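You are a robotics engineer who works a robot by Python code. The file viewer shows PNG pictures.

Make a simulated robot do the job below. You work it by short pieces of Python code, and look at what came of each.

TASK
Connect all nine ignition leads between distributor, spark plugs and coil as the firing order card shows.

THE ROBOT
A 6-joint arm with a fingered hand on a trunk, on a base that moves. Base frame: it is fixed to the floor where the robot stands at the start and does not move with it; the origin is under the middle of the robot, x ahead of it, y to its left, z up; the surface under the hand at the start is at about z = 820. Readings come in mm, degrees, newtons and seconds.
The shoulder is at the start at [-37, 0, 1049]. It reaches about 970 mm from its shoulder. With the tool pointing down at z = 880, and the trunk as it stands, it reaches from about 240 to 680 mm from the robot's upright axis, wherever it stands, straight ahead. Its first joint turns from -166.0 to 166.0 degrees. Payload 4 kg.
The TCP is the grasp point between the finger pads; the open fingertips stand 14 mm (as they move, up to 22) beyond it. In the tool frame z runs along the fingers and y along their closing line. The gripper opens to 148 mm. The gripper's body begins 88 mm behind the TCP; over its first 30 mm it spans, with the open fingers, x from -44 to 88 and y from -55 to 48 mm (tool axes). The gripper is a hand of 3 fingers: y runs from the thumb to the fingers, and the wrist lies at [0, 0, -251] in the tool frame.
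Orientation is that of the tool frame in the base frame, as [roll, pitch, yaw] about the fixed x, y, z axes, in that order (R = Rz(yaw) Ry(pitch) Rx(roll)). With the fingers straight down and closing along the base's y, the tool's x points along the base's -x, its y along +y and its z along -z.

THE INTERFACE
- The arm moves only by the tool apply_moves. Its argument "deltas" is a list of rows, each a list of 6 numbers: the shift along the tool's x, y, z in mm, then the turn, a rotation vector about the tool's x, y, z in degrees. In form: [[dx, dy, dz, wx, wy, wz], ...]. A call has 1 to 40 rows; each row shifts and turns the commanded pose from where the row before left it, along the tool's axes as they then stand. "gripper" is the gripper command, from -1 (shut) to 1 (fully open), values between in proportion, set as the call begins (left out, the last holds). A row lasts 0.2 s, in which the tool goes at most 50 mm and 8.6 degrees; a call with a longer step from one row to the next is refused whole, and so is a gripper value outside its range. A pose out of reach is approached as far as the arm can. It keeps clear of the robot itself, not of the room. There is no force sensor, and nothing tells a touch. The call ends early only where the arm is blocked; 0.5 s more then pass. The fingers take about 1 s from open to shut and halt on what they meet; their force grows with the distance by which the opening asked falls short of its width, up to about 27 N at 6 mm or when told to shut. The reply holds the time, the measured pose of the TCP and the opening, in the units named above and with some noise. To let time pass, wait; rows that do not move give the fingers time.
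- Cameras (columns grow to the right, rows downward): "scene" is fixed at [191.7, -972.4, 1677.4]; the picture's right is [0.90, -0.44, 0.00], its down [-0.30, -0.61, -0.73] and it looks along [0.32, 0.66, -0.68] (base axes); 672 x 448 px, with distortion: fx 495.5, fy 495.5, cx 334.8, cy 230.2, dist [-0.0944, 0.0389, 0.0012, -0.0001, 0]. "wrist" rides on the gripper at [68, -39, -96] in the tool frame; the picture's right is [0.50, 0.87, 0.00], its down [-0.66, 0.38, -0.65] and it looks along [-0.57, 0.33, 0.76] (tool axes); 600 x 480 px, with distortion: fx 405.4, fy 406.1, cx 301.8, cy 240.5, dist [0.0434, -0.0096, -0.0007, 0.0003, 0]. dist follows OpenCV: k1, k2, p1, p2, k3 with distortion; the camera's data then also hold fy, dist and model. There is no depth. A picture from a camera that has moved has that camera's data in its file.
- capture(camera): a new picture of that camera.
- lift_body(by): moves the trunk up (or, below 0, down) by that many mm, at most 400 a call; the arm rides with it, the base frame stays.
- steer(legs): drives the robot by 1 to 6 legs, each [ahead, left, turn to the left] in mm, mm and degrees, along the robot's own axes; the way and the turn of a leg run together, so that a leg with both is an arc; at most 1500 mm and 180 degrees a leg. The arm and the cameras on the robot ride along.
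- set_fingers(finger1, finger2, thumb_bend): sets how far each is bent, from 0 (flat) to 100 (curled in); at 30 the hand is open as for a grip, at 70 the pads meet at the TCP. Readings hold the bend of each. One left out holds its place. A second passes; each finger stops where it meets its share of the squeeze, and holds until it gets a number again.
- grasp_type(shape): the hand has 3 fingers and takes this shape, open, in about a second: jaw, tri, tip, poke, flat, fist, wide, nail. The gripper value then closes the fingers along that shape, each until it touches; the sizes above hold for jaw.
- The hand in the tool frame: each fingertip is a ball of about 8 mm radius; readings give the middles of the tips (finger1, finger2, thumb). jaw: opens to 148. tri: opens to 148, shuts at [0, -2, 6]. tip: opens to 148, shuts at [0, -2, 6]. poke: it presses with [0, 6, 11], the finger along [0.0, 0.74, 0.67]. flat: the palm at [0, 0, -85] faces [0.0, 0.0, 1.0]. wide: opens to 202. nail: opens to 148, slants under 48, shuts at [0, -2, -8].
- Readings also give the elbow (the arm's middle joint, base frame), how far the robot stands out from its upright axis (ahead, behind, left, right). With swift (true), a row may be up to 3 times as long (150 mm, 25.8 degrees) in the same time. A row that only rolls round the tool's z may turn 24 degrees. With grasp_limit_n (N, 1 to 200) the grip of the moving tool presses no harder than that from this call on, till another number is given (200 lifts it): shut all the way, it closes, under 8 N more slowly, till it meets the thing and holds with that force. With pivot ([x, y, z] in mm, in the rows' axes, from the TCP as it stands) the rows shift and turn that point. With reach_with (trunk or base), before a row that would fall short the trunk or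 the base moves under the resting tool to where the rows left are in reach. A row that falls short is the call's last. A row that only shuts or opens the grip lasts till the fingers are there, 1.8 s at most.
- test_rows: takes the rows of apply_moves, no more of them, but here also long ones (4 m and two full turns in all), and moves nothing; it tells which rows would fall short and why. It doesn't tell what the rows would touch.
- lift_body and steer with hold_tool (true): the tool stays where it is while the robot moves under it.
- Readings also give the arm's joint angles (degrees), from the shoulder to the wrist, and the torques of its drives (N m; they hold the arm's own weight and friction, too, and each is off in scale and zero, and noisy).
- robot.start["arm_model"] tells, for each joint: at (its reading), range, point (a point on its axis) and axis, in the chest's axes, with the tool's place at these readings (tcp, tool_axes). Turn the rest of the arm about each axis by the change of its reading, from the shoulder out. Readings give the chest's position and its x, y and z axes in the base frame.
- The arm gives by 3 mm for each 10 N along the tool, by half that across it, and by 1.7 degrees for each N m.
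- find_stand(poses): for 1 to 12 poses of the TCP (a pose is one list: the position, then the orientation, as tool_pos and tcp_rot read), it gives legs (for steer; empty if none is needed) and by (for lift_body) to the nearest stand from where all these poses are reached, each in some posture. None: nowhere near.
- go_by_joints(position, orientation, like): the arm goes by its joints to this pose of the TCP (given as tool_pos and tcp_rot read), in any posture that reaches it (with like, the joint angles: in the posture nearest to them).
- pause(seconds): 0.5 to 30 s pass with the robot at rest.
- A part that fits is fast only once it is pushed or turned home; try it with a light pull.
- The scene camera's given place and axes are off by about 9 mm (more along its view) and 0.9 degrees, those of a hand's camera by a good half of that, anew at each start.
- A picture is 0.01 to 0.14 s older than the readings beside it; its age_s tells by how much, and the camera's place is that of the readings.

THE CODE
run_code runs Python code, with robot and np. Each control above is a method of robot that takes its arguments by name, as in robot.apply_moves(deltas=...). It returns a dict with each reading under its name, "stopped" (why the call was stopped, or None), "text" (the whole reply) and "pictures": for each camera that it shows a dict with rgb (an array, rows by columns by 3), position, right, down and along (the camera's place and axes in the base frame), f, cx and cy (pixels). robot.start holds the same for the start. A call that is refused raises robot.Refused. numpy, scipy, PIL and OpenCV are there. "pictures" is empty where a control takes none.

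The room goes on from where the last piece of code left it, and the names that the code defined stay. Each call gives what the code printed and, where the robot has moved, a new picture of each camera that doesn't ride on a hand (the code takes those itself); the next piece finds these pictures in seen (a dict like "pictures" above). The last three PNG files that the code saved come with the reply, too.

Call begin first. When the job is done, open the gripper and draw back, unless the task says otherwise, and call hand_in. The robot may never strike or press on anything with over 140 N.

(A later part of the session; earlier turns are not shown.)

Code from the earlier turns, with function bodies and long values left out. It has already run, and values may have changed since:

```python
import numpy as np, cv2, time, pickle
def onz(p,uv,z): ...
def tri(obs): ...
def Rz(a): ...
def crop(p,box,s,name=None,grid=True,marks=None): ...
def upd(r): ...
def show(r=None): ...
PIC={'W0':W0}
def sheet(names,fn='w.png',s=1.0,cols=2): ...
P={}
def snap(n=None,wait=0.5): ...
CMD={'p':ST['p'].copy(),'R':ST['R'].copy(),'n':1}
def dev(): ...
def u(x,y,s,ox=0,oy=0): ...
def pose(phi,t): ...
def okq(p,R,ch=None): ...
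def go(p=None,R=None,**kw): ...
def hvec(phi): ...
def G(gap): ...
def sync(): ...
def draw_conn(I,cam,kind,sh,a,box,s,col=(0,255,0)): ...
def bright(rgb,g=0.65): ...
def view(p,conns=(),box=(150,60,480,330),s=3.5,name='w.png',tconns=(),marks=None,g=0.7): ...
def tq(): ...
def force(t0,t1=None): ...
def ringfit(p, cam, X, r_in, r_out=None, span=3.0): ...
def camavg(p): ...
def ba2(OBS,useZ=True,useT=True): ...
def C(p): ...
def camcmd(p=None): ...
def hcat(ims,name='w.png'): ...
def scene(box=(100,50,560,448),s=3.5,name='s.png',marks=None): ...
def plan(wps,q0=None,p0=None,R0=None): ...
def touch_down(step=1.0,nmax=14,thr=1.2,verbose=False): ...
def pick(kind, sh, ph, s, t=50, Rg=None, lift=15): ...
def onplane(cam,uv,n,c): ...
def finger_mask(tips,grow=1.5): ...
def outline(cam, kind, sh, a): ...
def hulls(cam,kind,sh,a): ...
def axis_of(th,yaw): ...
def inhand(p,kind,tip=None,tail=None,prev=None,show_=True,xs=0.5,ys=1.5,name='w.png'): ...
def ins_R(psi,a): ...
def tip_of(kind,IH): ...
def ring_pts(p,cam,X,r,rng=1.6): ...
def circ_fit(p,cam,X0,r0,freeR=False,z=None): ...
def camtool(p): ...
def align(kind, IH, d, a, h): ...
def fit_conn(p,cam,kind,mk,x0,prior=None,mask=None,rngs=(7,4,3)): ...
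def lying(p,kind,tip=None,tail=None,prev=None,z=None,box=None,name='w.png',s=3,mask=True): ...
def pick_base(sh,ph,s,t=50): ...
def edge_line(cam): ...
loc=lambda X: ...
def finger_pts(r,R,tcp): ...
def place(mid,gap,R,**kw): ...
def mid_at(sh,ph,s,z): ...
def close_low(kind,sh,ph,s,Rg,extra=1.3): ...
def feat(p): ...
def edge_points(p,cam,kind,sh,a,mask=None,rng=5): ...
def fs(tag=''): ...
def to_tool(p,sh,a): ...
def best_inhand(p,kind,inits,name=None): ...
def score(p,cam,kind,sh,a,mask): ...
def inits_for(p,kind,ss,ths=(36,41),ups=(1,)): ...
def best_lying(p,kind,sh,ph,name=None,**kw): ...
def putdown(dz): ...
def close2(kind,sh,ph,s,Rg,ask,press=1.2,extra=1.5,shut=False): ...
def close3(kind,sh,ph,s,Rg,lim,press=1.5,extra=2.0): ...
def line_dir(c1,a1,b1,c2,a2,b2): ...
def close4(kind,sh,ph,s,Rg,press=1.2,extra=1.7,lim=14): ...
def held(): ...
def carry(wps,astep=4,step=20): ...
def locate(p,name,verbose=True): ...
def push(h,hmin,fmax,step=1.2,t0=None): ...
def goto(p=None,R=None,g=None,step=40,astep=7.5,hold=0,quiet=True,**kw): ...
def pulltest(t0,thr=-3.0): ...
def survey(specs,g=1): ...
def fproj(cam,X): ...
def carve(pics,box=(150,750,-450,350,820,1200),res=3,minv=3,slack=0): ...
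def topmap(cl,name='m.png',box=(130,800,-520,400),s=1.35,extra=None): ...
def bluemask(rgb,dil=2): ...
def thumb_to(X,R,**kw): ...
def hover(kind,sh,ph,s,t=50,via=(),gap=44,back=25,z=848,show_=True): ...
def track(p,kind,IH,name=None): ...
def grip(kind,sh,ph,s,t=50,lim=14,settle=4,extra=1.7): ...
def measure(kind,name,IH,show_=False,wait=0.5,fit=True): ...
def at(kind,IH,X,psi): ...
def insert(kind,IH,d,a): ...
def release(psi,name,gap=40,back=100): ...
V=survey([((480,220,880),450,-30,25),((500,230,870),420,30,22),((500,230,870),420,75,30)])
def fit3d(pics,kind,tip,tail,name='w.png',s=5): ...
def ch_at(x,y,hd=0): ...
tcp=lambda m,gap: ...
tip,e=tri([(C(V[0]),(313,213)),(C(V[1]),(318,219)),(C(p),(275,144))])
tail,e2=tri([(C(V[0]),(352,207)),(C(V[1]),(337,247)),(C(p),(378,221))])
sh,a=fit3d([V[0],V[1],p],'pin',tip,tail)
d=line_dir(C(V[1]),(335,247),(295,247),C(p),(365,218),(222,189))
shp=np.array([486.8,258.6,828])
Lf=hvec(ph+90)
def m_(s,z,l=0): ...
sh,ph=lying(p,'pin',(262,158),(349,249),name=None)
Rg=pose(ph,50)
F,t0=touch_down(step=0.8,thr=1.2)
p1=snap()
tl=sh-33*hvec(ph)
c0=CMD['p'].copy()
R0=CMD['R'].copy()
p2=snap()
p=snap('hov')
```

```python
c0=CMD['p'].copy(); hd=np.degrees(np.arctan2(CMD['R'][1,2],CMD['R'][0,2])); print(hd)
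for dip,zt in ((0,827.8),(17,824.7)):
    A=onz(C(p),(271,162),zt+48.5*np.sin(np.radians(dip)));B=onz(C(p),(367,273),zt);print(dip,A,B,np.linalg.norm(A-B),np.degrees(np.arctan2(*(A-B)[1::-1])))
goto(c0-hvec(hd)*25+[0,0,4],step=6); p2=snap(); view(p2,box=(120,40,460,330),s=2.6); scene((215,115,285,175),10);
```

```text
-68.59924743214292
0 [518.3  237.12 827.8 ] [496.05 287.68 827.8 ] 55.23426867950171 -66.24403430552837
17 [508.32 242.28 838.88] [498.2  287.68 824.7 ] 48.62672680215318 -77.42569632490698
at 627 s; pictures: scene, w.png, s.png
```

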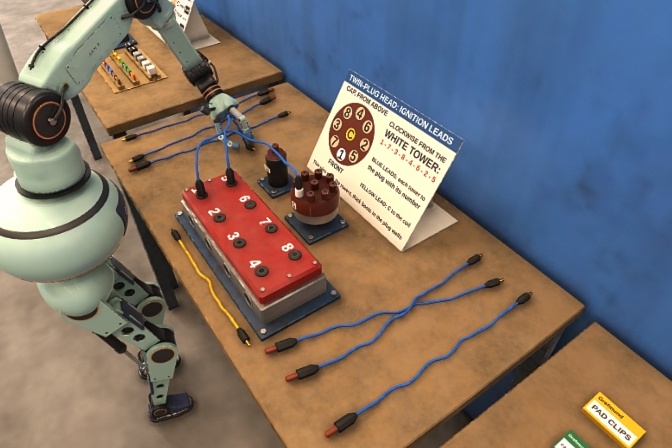

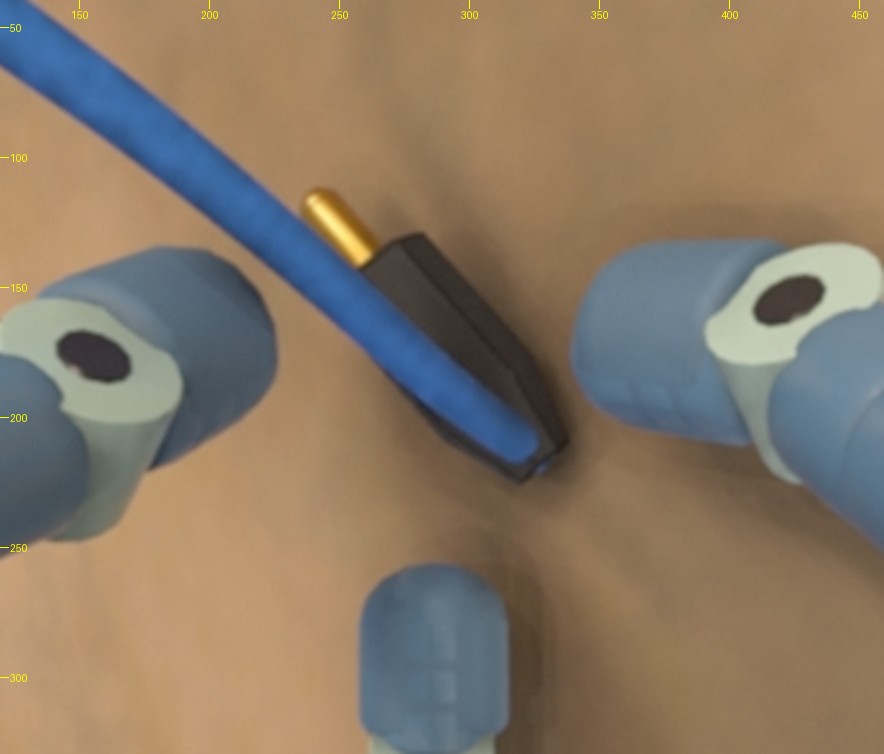

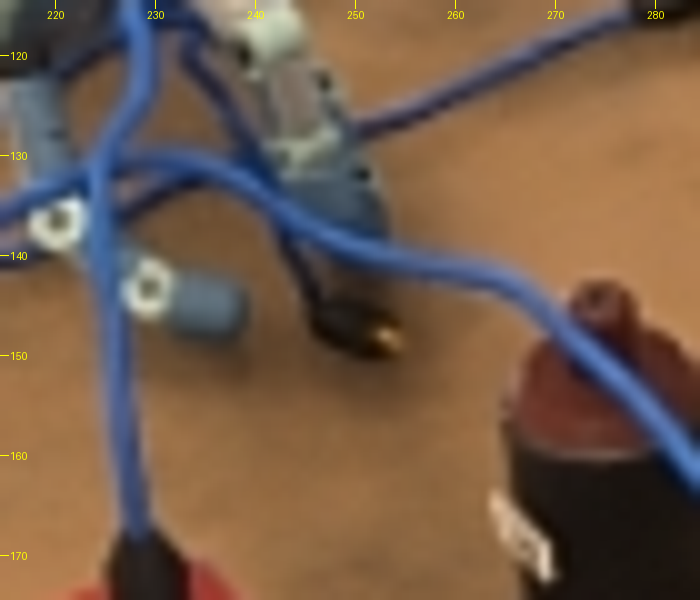

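```python
A=onz(C(p2),(241,115),824.7+14.2);B=onz(C(p2),(330,218),824.7);print(A,B,np.linalg.norm(A-B),np.degrees(np.arctan2(*(A-B)[1::-1])))
ph=-77; B=(B+[498.2,287.7,824.7])/2; sh=B+34*hvec(ph); Rg=pose(ph,57)
place(mid_at(sh,ph,45,842),42,Rg,step=5); place(mid_at(sh,ph,26,838),42,Rg,step=5)
IH=grip('pin',sh,ph,20,t=57,extra=1.2)
```

```text
[508.66 241.65 838.9 ] [498.16 287.83 824.7 ] 49.44640459145138 -77.1872964464272
contact 840.5 [ 0.49 -0.12  2.08] [-2.09  1.99  0.59]
ask 18.3 [65.0, 65.0, 65.0] [[15.0, 8.7, 6.6], [-15.2, 9.3, 6.4], [-0.1, -17.9, 6.1]]
shut 6.4 [67.0, 67.0, 70.0] [[12.0, 5.6, 6.4], [-11.7, 6.0, 6.1], [0.1, -7.2, 4.2]]
[0.16 0.27 1.33]
score 90 inhand sh [ 0.12 -6.04 28.95] theta 37.2 yaw 0.0 tip [  0.13 -14.07  39.55] res 0.23 n 59 | finger s [25.   25.49 19.02] up [ 4.35  4.21 15.88]
track score 84 theta 36.3 yaw 0.0 tip [  0.13 -13.97  39.54] s [24.99 25.48 19.19] up [ 3.85  3.71 15.47]
 5.9 [67.0, 67.0, 70.0] [[12.0, 5.6, 6.4], [-11.7, 6.0, 6.1], [0.1, -7.2, 4.2]]
at 643 s; pictures: scene, w.png
```

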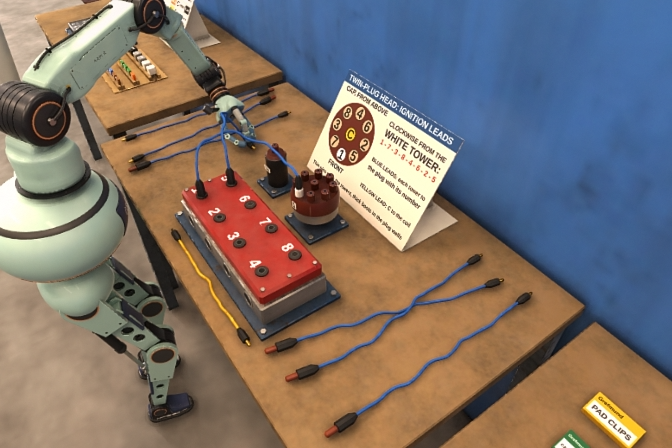

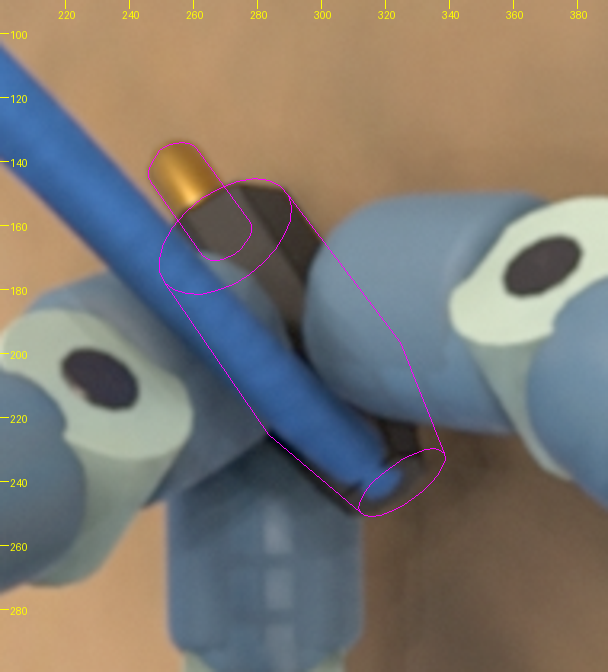

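```python
Rg=pose(-40,52); go(np.array([522,300,CMD['p'][2]]),Rg,step=5,astep=3); fs(); sync()
goto([522,300,846]); F,t0=touch_down(step=1,thr=1.0); print(CMD['p'],F)
goto(CMD['p']+[0,0,2],g=G(42),hold=3,grasp_limit_n=200); goto(CMD['p']+[0,0,6]); sync(); p=snap('hov')
goto(CMD['p']-hvec(-40)*22+[0,0,3],step=6); p2=snap()
hcat([view(x,box=(150,40,450,330),s=2.8,name=None) for x in (p,p2)])
```

```text
5.3 [67.0, 67.0, 70.0] [[13.3, 4.2, 6.2], [-11.7, 6.0, 6.1], [0.2, -7.1, 6.5]]
[522.  300.  840.6] [ 0.45 -0.04  1.83]
at 653 s; pictures: scene, w.png
```

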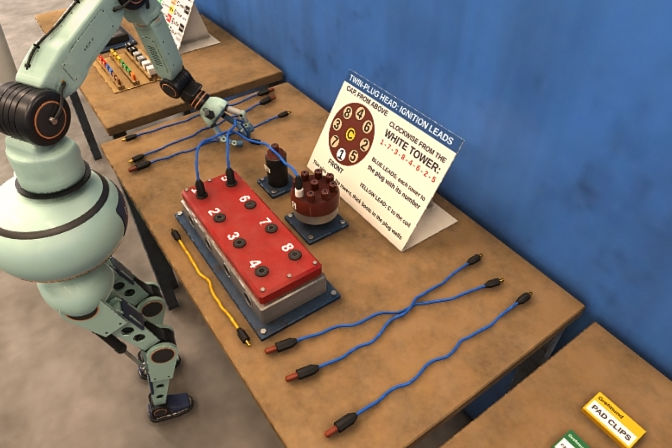

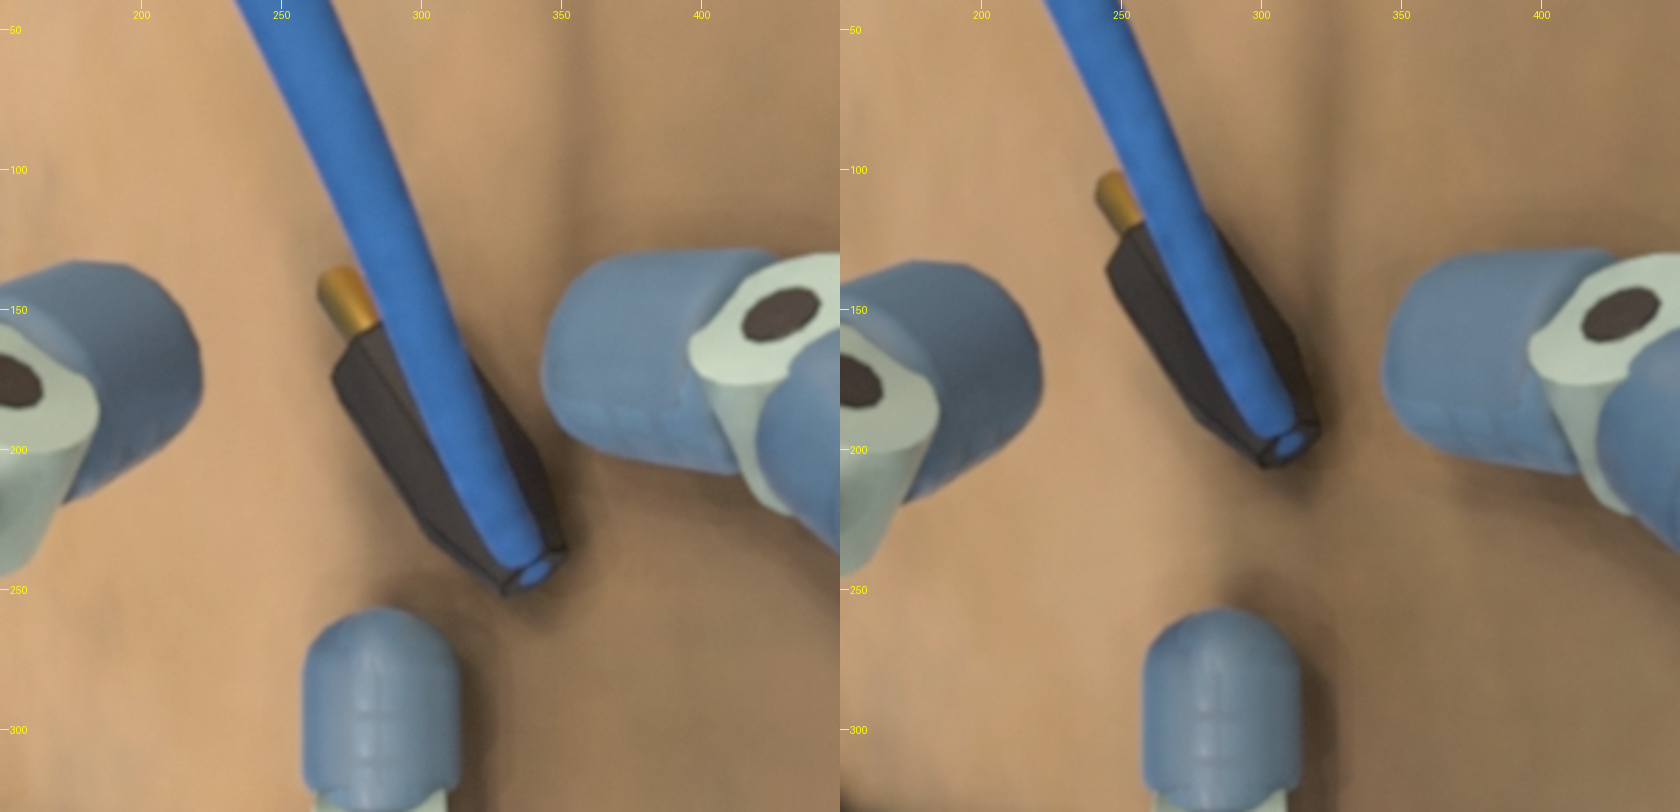

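```python
for pp,tip,tail in ((p,(269,139),(340,245)),(p2,(245,104),(310,198))):
    for dip,zt in ((0,827.8),(17,824.7)):
        A=onz(C(pp),tip,zt+48.5*np.sin(np.radians(dip)));B=onz(C(pp),tail,zt);print(dip,A,B,np.linalg.norm(A-B),np.degrees(np.arctan2(*(A-B)[1::-1])))
sh,ph=lying(p,'pin',(269,139),(340,245),name=None)
IH=grip('pin',sh,ph,17.5,t=50,extra=1.7)
```

```text
0 [549.75 273.39 827.8 ] [514.34 307.71 827.8 ] 49.308173276649505 -44.096344362450274
17 [537.72 274.33 838.88] [516.67 308.45 824.7 ] 42.530352544700484 -58.32906325221298
0 [549.9  273.76 827.8 ] [513.53 307.92 827.8 ] 49.893247914385924 -43.20171541706424
17 [536.43 276.08 838.88] [516.26 308.25 824.7 ] 40.52761650607896 -57.91684064322759
len 49.3 lying sh [540.3  282.62 827.8 ] ph -43.6 res 0.24 n 118
contact 840.3 [-0.02 -0.04  1.58] [-1.2   1.82  1.83]
ask 19.1 [65.0, 65.0, 65.0] [[14.7, 8.0, 5.3], [-14.6, 8.6, 6.2], [0.3, -17.0, 6.8]]
shut 9.4 [67.0, 66.0, 69.0] [[12.5, 5.8, 6.5], [-13.5, 7.0, 5.0], [-0.1, -8.8, 4.9]]
[ 0.2  -0.52  0.12]
score 32 inhand sh [-0.4   1.58 32.34] theta 16.5 yaw 0.0 tip [-0.38 -2.2  45.09] res 0.36 n 40 | finger s [25.97 27.77 24.14] up [ 3.29  2.57 16.52]
track score 41 theta 15.7 yaw 0.0 tip [-0.15 -1.67 44.59] s [27.31 27.27 23.73] up [ 2.2   0.52 14.59]
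 8.6 [67.0, 67.0, 69.0] [[13.0, 7.2, 4.9], [-13.6, 8.8, 5.4], [0.1, -5.7, 5.0]]
at 668 s; pictures: scene, w.png
```

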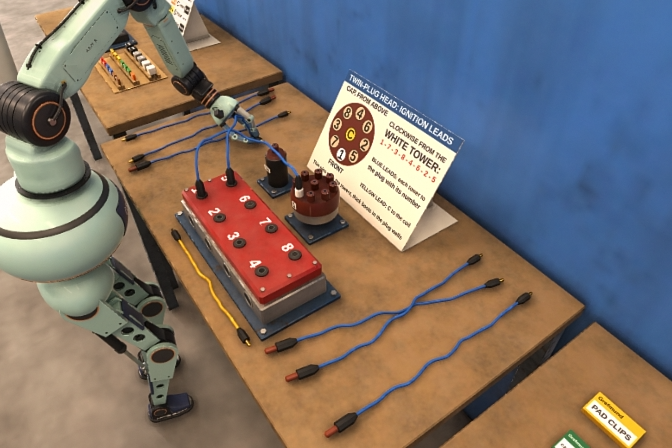

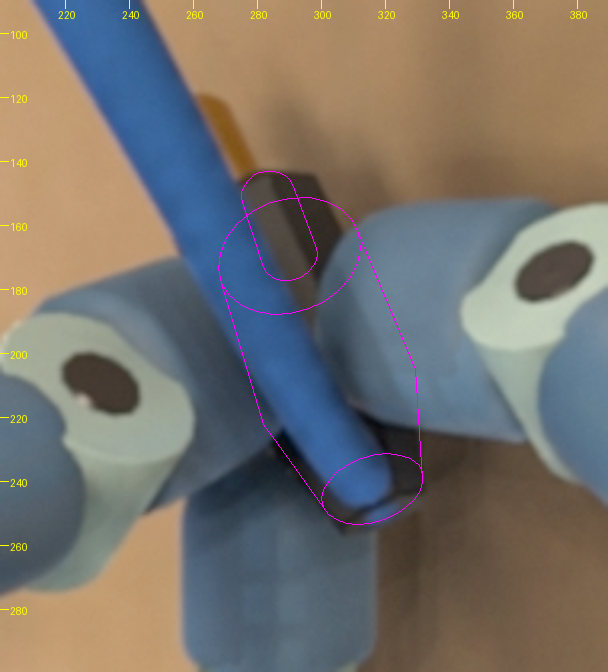

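```python
goto(CMD['p']+[0,0,15],step=5)
r=upd(robot.steer(legs=[[17,-115,0]],hold_tool=True)); show(); print(dev()); sync(); fs()
Rg=pose(5,50); ok,q=plan([((490,280,865),pose(-20,50)),((490,275,848),Rg)])
if ok:
    go((490,280,865),pose(-20,50),step=6,astep=3); go((490,275,848),Rg,step=6,astep=3); sync(); fs()
    F,t0=touch_down(step=1,thr=1.0); print(CMD['p'],F)
    goto(CMD['p']+[0,0,2],g=G(46),hold=3,grasp_limit_n=200); goto(CMD['p']+[0,0,6]); sync(); p=snap('hov'); view(p,box=(130,20,470,350),s=2.6)
```

```text
t 672.0 pos [524.0, 298.7, 868.2] rot [-129.7, 0.4, -133.3] gap 8.6 bend [67.0, 67.0, 69.0] 
  tips [[11.6, 6.6, 6.3], [-13.6, 8.8, 5.4], [-0.3, -7.4, 3.9]] 
  q [-48.4, 59.4, 0.0, 86.6, -68.2, 60.2, -35.8] base [28.6, 5.9, 0.2] trunk [-312.0, 5.0]
(array([-2.4 ,  2.82,  0.63]), array([ 0.08, -0.49,  0.33]))
 8.6 [67.0, 67.0, 69.0] [[11.6, 6.6, 6.3], [-13.6, 8.8, 5.4], [-0.3, -7.4, 3.9]]
path: margin 36 jump 9 min|q5| 49 end [ -48.   51.    0.  111. -100.   49.  -19.]
path: margin 23 jump 11 min|q5| 48 end [ -41.   51.    0.  123. -141.   50.   -5.]
 9.2 [67.0, 67.0, 69.0] [[12.1, 6.7, 6.7], [-12.4, 6.7, 4.8], [-0.2, -7.1, 4.7]]
[490.53 274.32 839.37] [-0.12  0.05  1.13]
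at 683 s; pictures: scene, w.png
```

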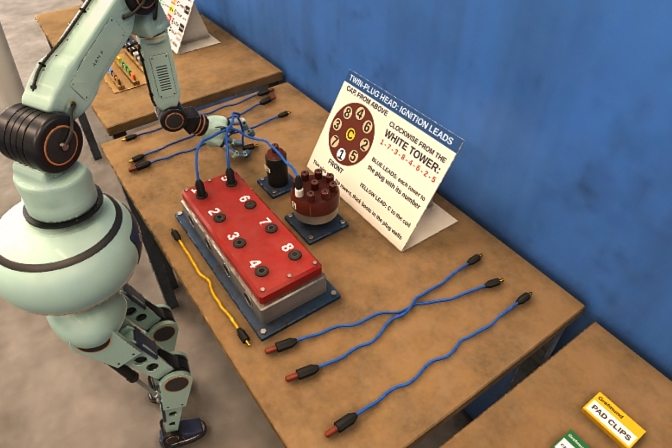

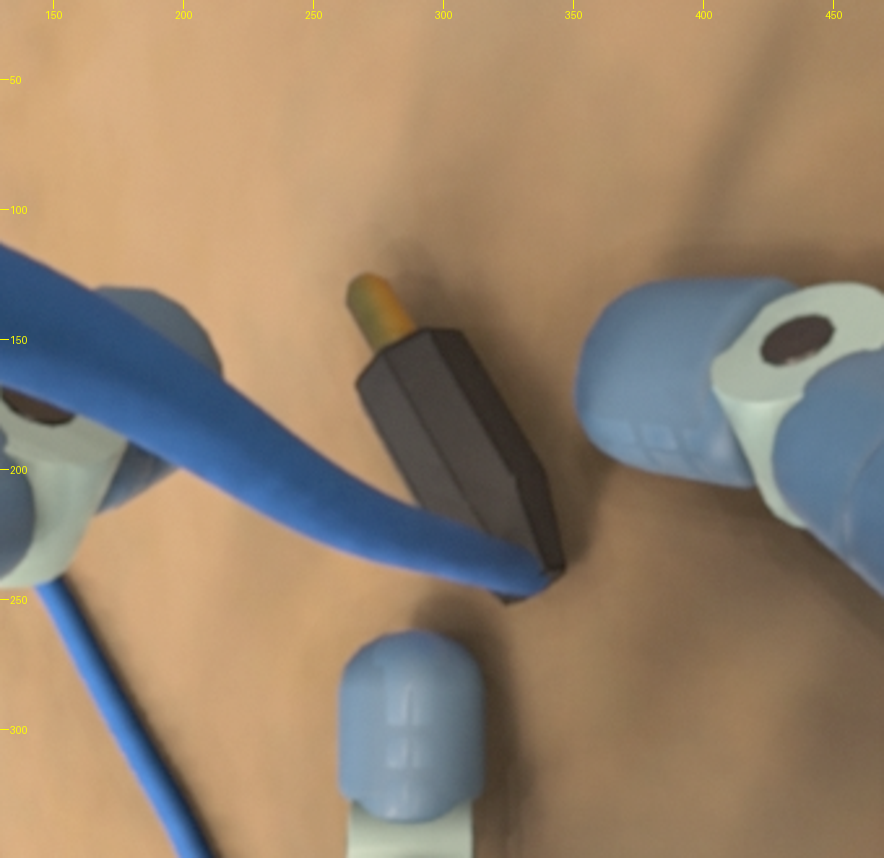

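```python
for dip,zt in ((0,827.8),(17,824.7)):
    A=onz(C(p),(272,128),zt+48.5*np.sin(np.radians(dip)));B=onz(C(p),(336,246),zt);print(dip,A,B,np.linalg.norm(A-B),np.degrees(np.arctan2(*(A-B)[1::-1])))
sh,ph=lying(p,'pin',(272,128),(336,246),name=None)
place(mid_at(sh,ph,24,840),44,pose(ph,50),step=5,astep=3); p=snap('hov'); sh,ph=lying(p,'pin',prev=(sh,ph),name='w2.png')
IH=grip('pin',sh,ph,17.5,t=50,extra=1.7)
```

```text
0 [529.52 270.61 827.8 ] [480.49 276.21 827.8 ] 49.344803500392686 -6.510701616109332
17 [520.85 263.43 838.88] [481.5  278.38 824.7 ] 44.41639516572993 -20.80148592800399
len 49.3 lying sh [517.23 273.07 827.8 ] ph -4.2 res 0.21 n 141
lying sh [516.03 273.79 827.8 ] ph -3.7 res 0.23 n 109
contact 838.7 [-0.55  0.1   2.54] [-1.07  1.08  2.43]
ask 19.9 [67.0, 67.0, 66.0] [[13.6, 5.0, 4.2], [-13.7, 4.9, 3.8], [0.3, -11.0, 3.6]]
shut 19.2 [68.0, 68.0, 66.0] [[13.4, 5.4, 3.9], [-12.7, 5.0, 4.1], [0.5, -9.4, 1.8]]
[ 0.14 -0.1  -0.2 ]
score 94 inhand sh [-0.16 -5.14 21.19] theta 39.4 yaw 0.0 tip [ -0.15 -13.58  31.47] res 0.26 n 73 | finger s [21.25 20.31 11.19] up [ 2.78  2.52 15.99]
track score 91 theta 39.7 yaw 0.0 tip [ -0.16 -13.69  31.23] s [21.12 20.18 10.98] up [ 2.72  2.45 15.88]
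 19.9 [67.0, 68.0, 66.0] [[12.9, 6.2, 3.0], [-13.2, 5.8, 3.9], [-0.4, -10.4, 2.4]]
at 698 s; pictures: scene, w2.png, w.png
```

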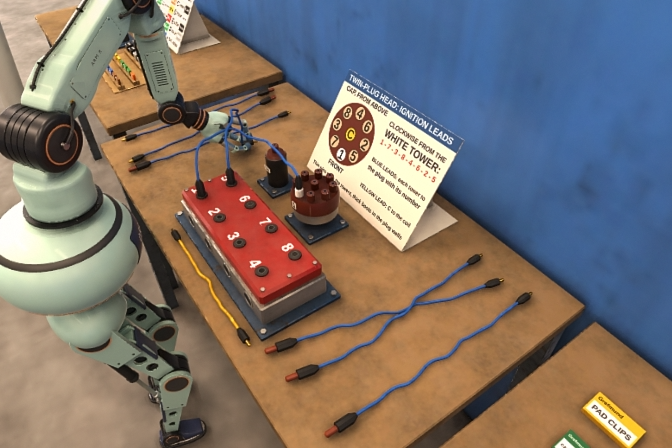

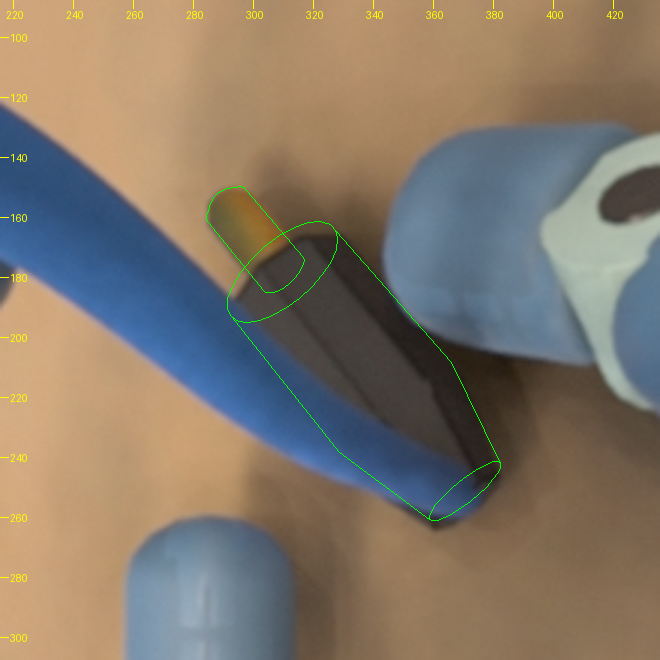

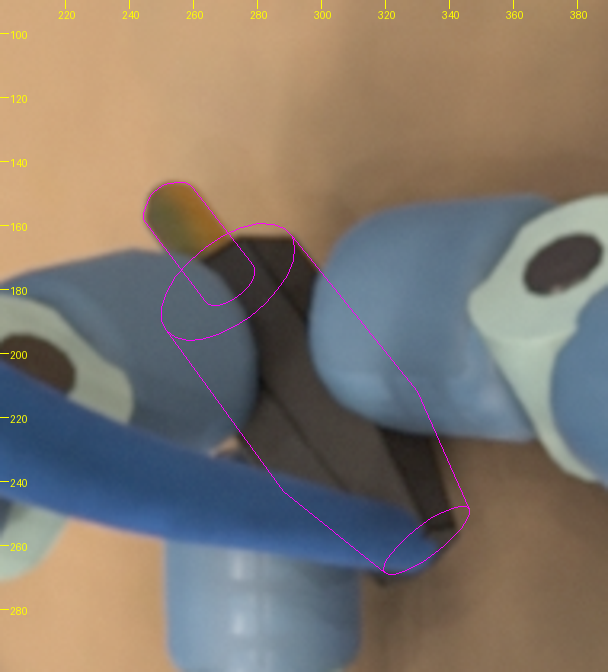

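```python
tgt=P['t5']
carry([((490,260,950),pose(-15,45)),((500,200,1090),pose(-35,15)),((540,20,1130),pose(-75,-15)),at('pin',IH,tgt+[0,-15,100],250),at('pin',IH,tgt+[0,-8,35],250)])
sync(); go(*at('pin',IH,tgt+[0,0,13],250),step=10); IH,d,a=measure('pin','t5',IH); align('pin',IH,d,a,10); IH,d,a=measure('pin','t5',IH,True)
```

```text
path: margin 27 jump 9 min|q5| 41 end [-45.  35.   0. 120. -97.  41. -32.]
path: margin 28 jump 13 min|q5| 35 end [ -29.   19.    0.  101.  -20.   51. -104.]
path: margin 43 jump 5 min|q5| 52 end [   5.   24.    0.   86.   15.   72. -116.]
path: margin 40 jump 4 min|q5| 71 end [  37.   33.    0.   88.   42.   75. -126.]
path: margin 41 jump 3 min|q5| 69 end [  37.   37.    0.   91.   44.   69. -131.]
carried 16.6 [68.0, 68.0, 67.0] [[12.8, 4.7, 4.0], [-13.2, 3.5, 3.4], [0.0, -8.4, 1.6]]
track score 66 theta 29.5 yaw 0.1 tip [ -0.04 -10.57  34.46] s [20.71 20.69 16.37] up [ 1.71  3.05 14.3 ]
rings [('t7', np.float64(4.27)), ('t5', np.float64(4.23))] off [-0.61 -0.91 -1.05] rms 0.31
tip-socket [ 1.16  5.17 13.21] tilt [3.19 9.36]
track score 76 theta 29.0 yaw 0.0 tip [ -0.09 -10.37  34.43] s [20.61 20.57 16.36] up [ 1.59  2.93 14.21]
rings [('t7', np.float64(4.29)), ('t5', np.float64(4.27))] off [ 0.44 -1.89 -0.45] rms 0.25
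tip-socket [0.58 0.65 9.65] tilt [0.61 0.86]
at 712 s; pictures: scene, w.png
```

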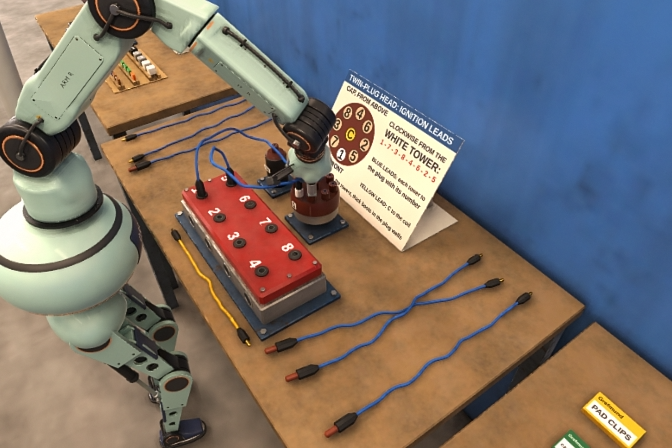

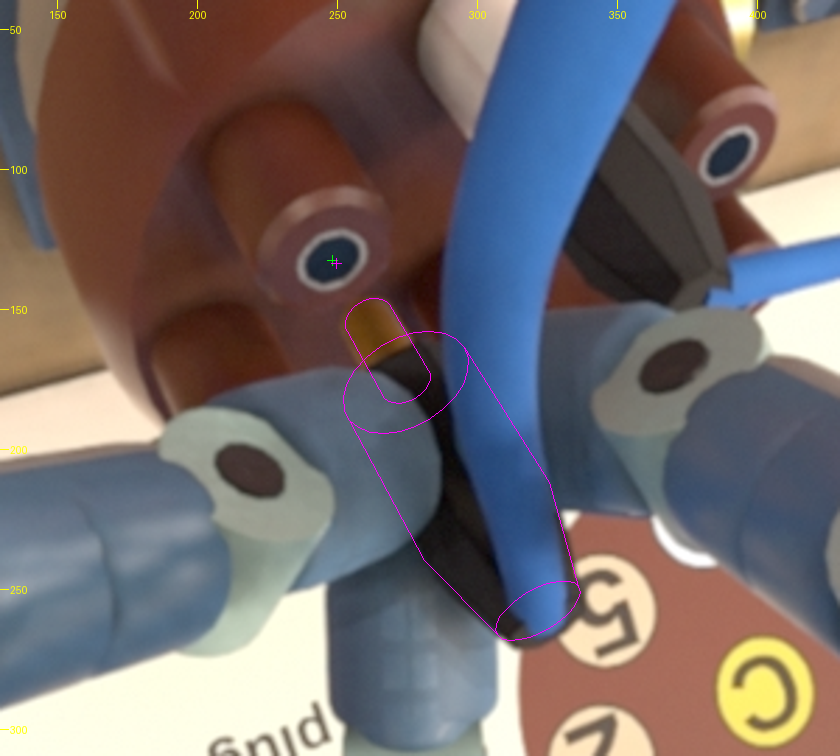

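```python
ok,h,t0=insert('pin',IH,d,a); print(ok)
if ok:
    pulltest(t0); I1=release(250,'t5',gap=34); s_=scene(name=None); hcat([I1,crop(s_,(160,70,360,230),4.5)])
else: view(snap(),tconns=[('pin',)+IH],box=(200,90,380,290),s=4)
```

```text
2.1:(-0,0,1.2) 0.6:(-0,-0,0.6) -0.9:(-0,0,1.0) -2.4:(-1,-1,1.8) -3.9:(0,-0,2.0) -5.4:(1,0,3.1) -6.9:(1,0,3.8) -8.4:(-0,-0,5.3)
-9.9:(-0,-0,4.1) -11.4:(1,-0,5.4) -12.9:(1,-0,7.1) -14.4:(0,-1,10.1) -15.9:(1,-0,11.7) -17.4:(-0,-2,11.2) -18.9:(0,-1,11.0) -20.4:(1,-0,11.7) -21.9:(2,-2,13.5) -23.4:(1,-3,17.5)
 15.2 [68.0, 68.0, 68.0] [[13.2, 5.6, 3.3], [-12.6, 5.2, 3.9], [-0.2, -8.1, 1.8]]
True
pull 12.3 11.9 6.5 5.2 2.9 0.7 -2.0 -4.9
press 13.5
at 735 s; pictures: scene, w.png
```

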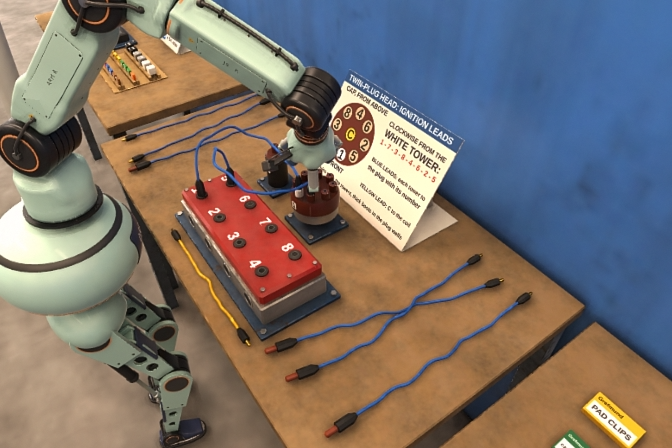

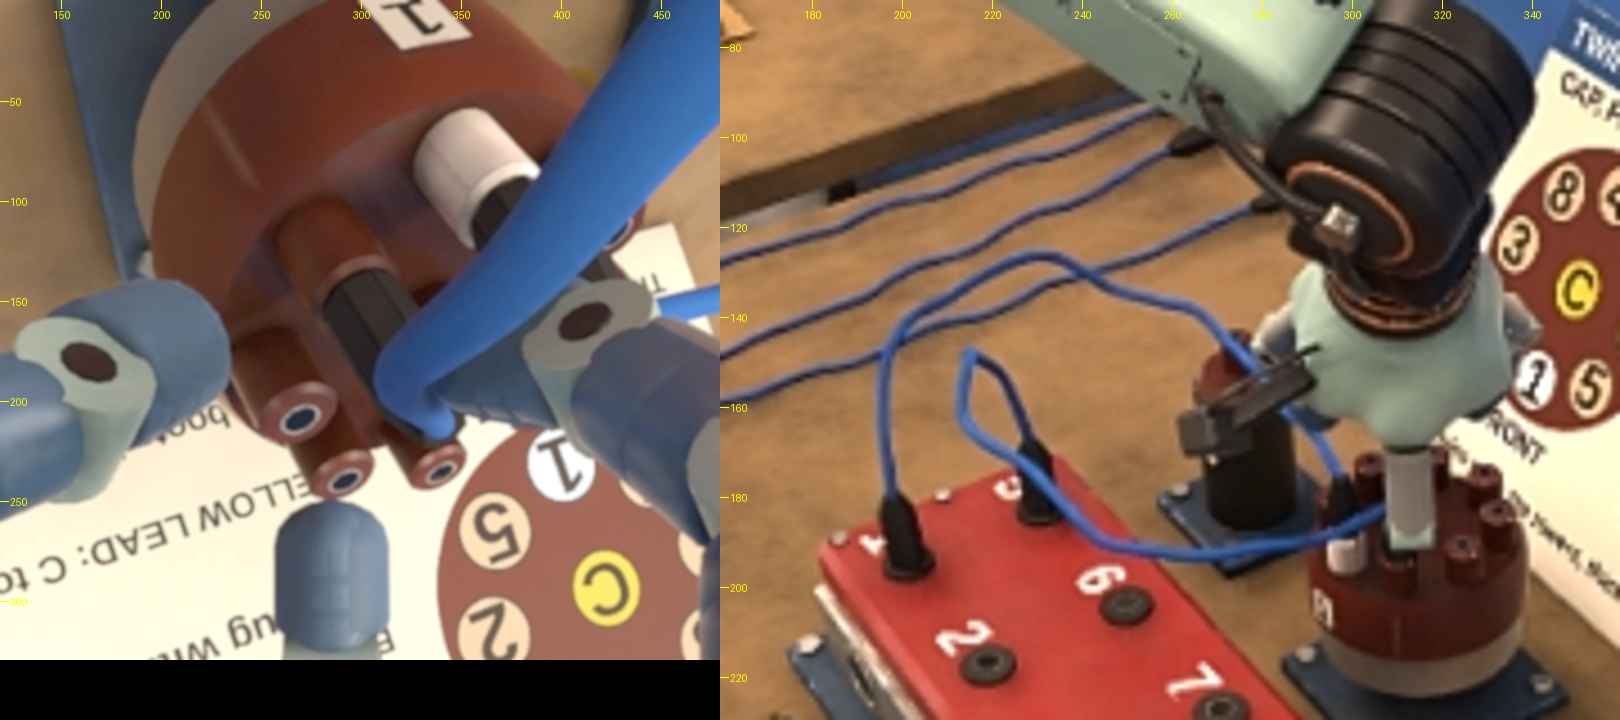

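```python
go((460,-200,1220),pose(230,0),g=1)
V=survey([((430,-100,930),450,-70,22),((430,-100,930),450,10,18),((430,-100,930),450,80,25)])
CL=carve(V,box=(150,660,-450,200,820,1150)); topmap(CL,s=1.2,box=(180,720,-450,200)); sheet(V,s=1,cols=3)
```

```text
at 745 s; pictures: scene, m.png, w.png
```

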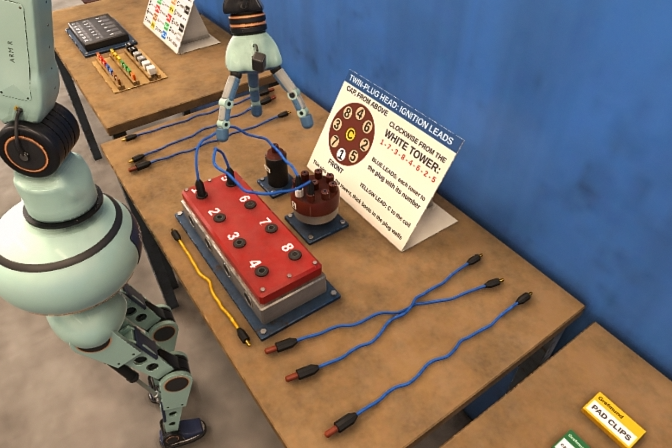

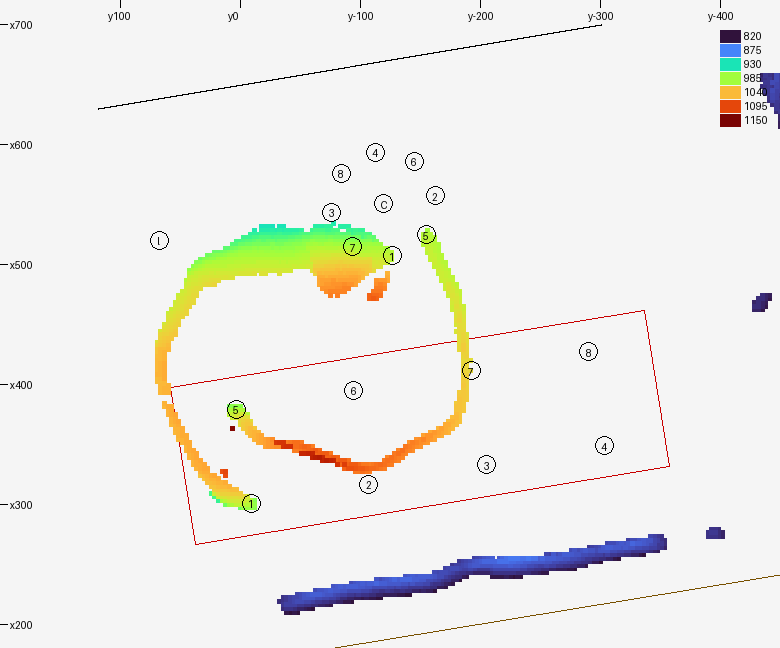

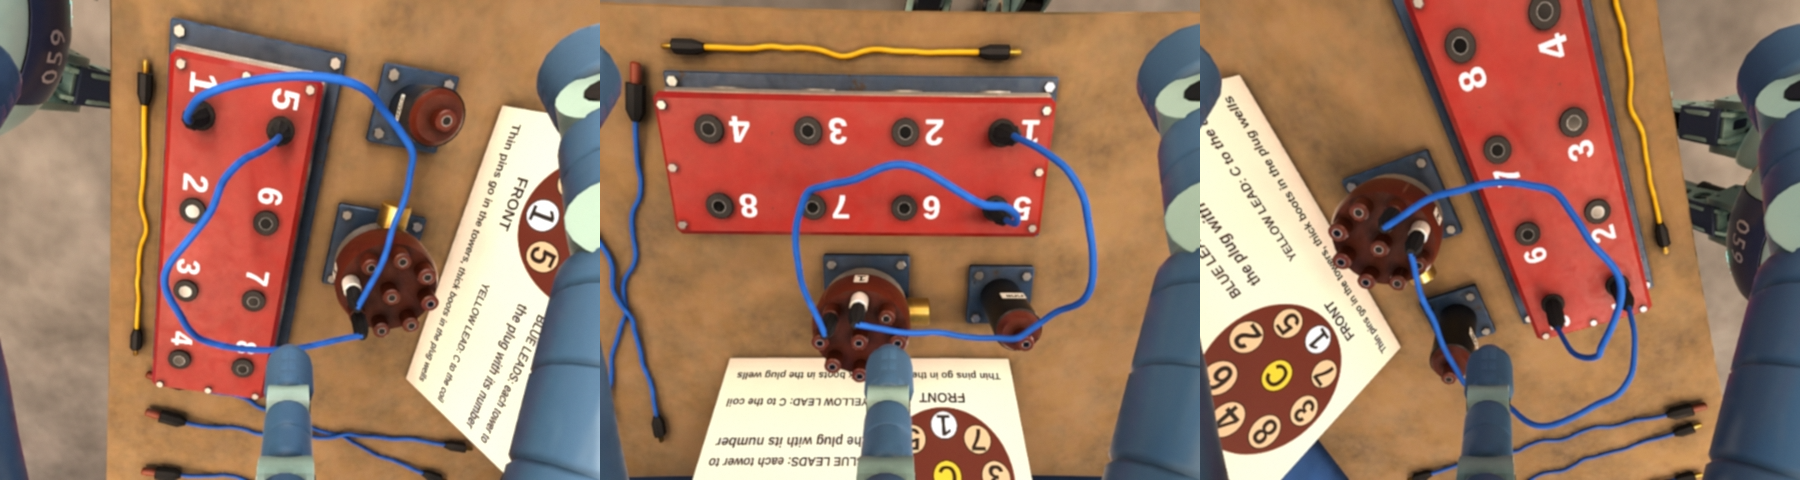

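```python
go((330,250,1220),pose(230,0))
p=survey([((210,400,828),330,-70,28)])[0]; PIC['LL']=p
l2=lying(PIC['D1'],'pin',u(594,442,1.5),u(517,452,1.5),name=None); l1=lying(PIC['D1'],'pin',u(558,629,1.5),u(485,628,1.5),name=None)
sh,ph=best_lying(p,'pin',*l2)
sh,ph=hover('pin',sh,ph,18,via=[((280,400,980),pose(198,25))],back=8,gap=36)
```

```text
len 49.6 lying sh [166.59 369.18 827.8 ] ph -164.9 res 0.19 n 162
len 49.3 lying sh [163.41 499.16 827.8 ] ph -174.4 res 0.22 n 160
score 137 lying sh [168.16 366.21 827.8 ] ph -157.9 res 0.23 n 156
path: margin 39 jump 10 min|q5| 38 end [-50.  40.   0.  90.  10.  69.  27.]
path: margin 33 jump 4 min|q5| 71 end [-51.  56.   0.  86.  19.  82.  19.]
path: margin 36 jump 2 min|q5| 77 end [-51.  60.   0.  85.  20.  77.  18.]
score 136 lying sh [166.08 367.11 827.8 ] ph -163.2 res 0.25 n 133
at 757 s; pictures: scene, w.png
```

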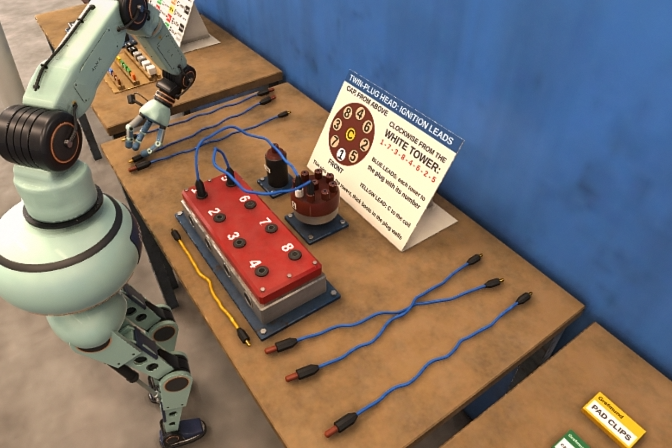

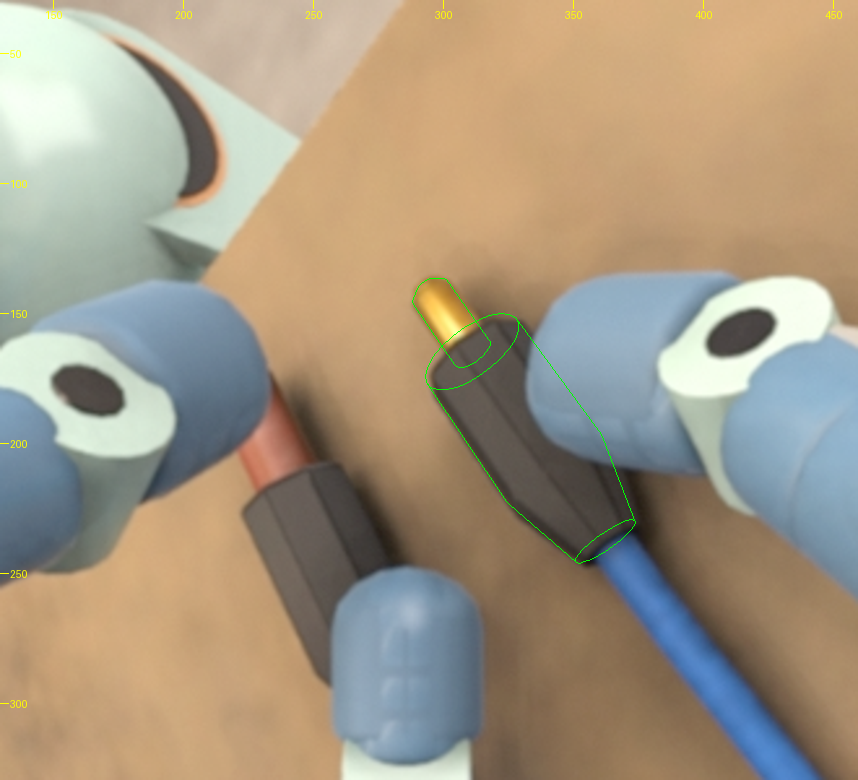

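```python
import inspect
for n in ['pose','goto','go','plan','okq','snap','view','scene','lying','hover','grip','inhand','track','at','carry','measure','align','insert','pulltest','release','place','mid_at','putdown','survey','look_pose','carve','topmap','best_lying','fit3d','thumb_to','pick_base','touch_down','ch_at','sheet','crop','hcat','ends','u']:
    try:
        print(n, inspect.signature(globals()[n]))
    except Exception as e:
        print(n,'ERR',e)
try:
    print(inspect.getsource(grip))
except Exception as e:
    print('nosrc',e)
show()
p=snap('now',0.3)
```

```text
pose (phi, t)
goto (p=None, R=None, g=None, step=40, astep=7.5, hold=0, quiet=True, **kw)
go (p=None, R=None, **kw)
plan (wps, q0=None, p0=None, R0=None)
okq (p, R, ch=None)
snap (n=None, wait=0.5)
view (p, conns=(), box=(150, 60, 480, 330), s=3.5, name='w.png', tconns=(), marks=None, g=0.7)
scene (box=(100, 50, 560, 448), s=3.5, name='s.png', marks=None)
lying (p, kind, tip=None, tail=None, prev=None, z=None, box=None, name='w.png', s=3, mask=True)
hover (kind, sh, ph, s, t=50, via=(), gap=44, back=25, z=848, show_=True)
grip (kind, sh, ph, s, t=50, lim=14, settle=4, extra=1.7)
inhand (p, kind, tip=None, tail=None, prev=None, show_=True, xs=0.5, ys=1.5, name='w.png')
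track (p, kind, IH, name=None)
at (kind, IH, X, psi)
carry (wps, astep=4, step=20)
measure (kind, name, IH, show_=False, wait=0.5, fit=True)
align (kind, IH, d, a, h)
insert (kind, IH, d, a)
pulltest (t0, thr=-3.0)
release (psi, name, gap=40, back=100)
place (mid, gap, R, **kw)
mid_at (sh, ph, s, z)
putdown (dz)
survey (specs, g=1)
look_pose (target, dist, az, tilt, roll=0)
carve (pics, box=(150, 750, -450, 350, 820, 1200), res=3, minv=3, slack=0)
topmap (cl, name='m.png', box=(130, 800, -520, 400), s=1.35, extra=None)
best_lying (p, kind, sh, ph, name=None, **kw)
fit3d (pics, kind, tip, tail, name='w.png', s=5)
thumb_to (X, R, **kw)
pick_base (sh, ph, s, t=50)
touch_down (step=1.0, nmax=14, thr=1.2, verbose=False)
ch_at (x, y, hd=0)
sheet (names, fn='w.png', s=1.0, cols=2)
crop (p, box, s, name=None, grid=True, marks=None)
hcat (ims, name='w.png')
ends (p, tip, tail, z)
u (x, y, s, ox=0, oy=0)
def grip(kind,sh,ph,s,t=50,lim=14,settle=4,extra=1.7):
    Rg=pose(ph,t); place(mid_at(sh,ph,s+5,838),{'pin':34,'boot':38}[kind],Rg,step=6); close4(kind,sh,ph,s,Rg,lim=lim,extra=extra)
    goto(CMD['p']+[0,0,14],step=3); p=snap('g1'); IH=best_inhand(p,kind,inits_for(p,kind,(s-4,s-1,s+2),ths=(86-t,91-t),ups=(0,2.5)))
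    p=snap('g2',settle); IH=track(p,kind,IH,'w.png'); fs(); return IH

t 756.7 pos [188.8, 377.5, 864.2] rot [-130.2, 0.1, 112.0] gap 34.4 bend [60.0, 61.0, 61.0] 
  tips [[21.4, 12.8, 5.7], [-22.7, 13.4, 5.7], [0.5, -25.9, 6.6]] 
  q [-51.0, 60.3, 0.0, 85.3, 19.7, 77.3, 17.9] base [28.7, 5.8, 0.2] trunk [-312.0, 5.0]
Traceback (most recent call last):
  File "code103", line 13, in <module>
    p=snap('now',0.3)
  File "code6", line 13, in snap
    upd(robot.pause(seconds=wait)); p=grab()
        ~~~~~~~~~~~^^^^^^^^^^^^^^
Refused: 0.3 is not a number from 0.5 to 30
at 757 s; pictures: none, as the robot has not moved
```

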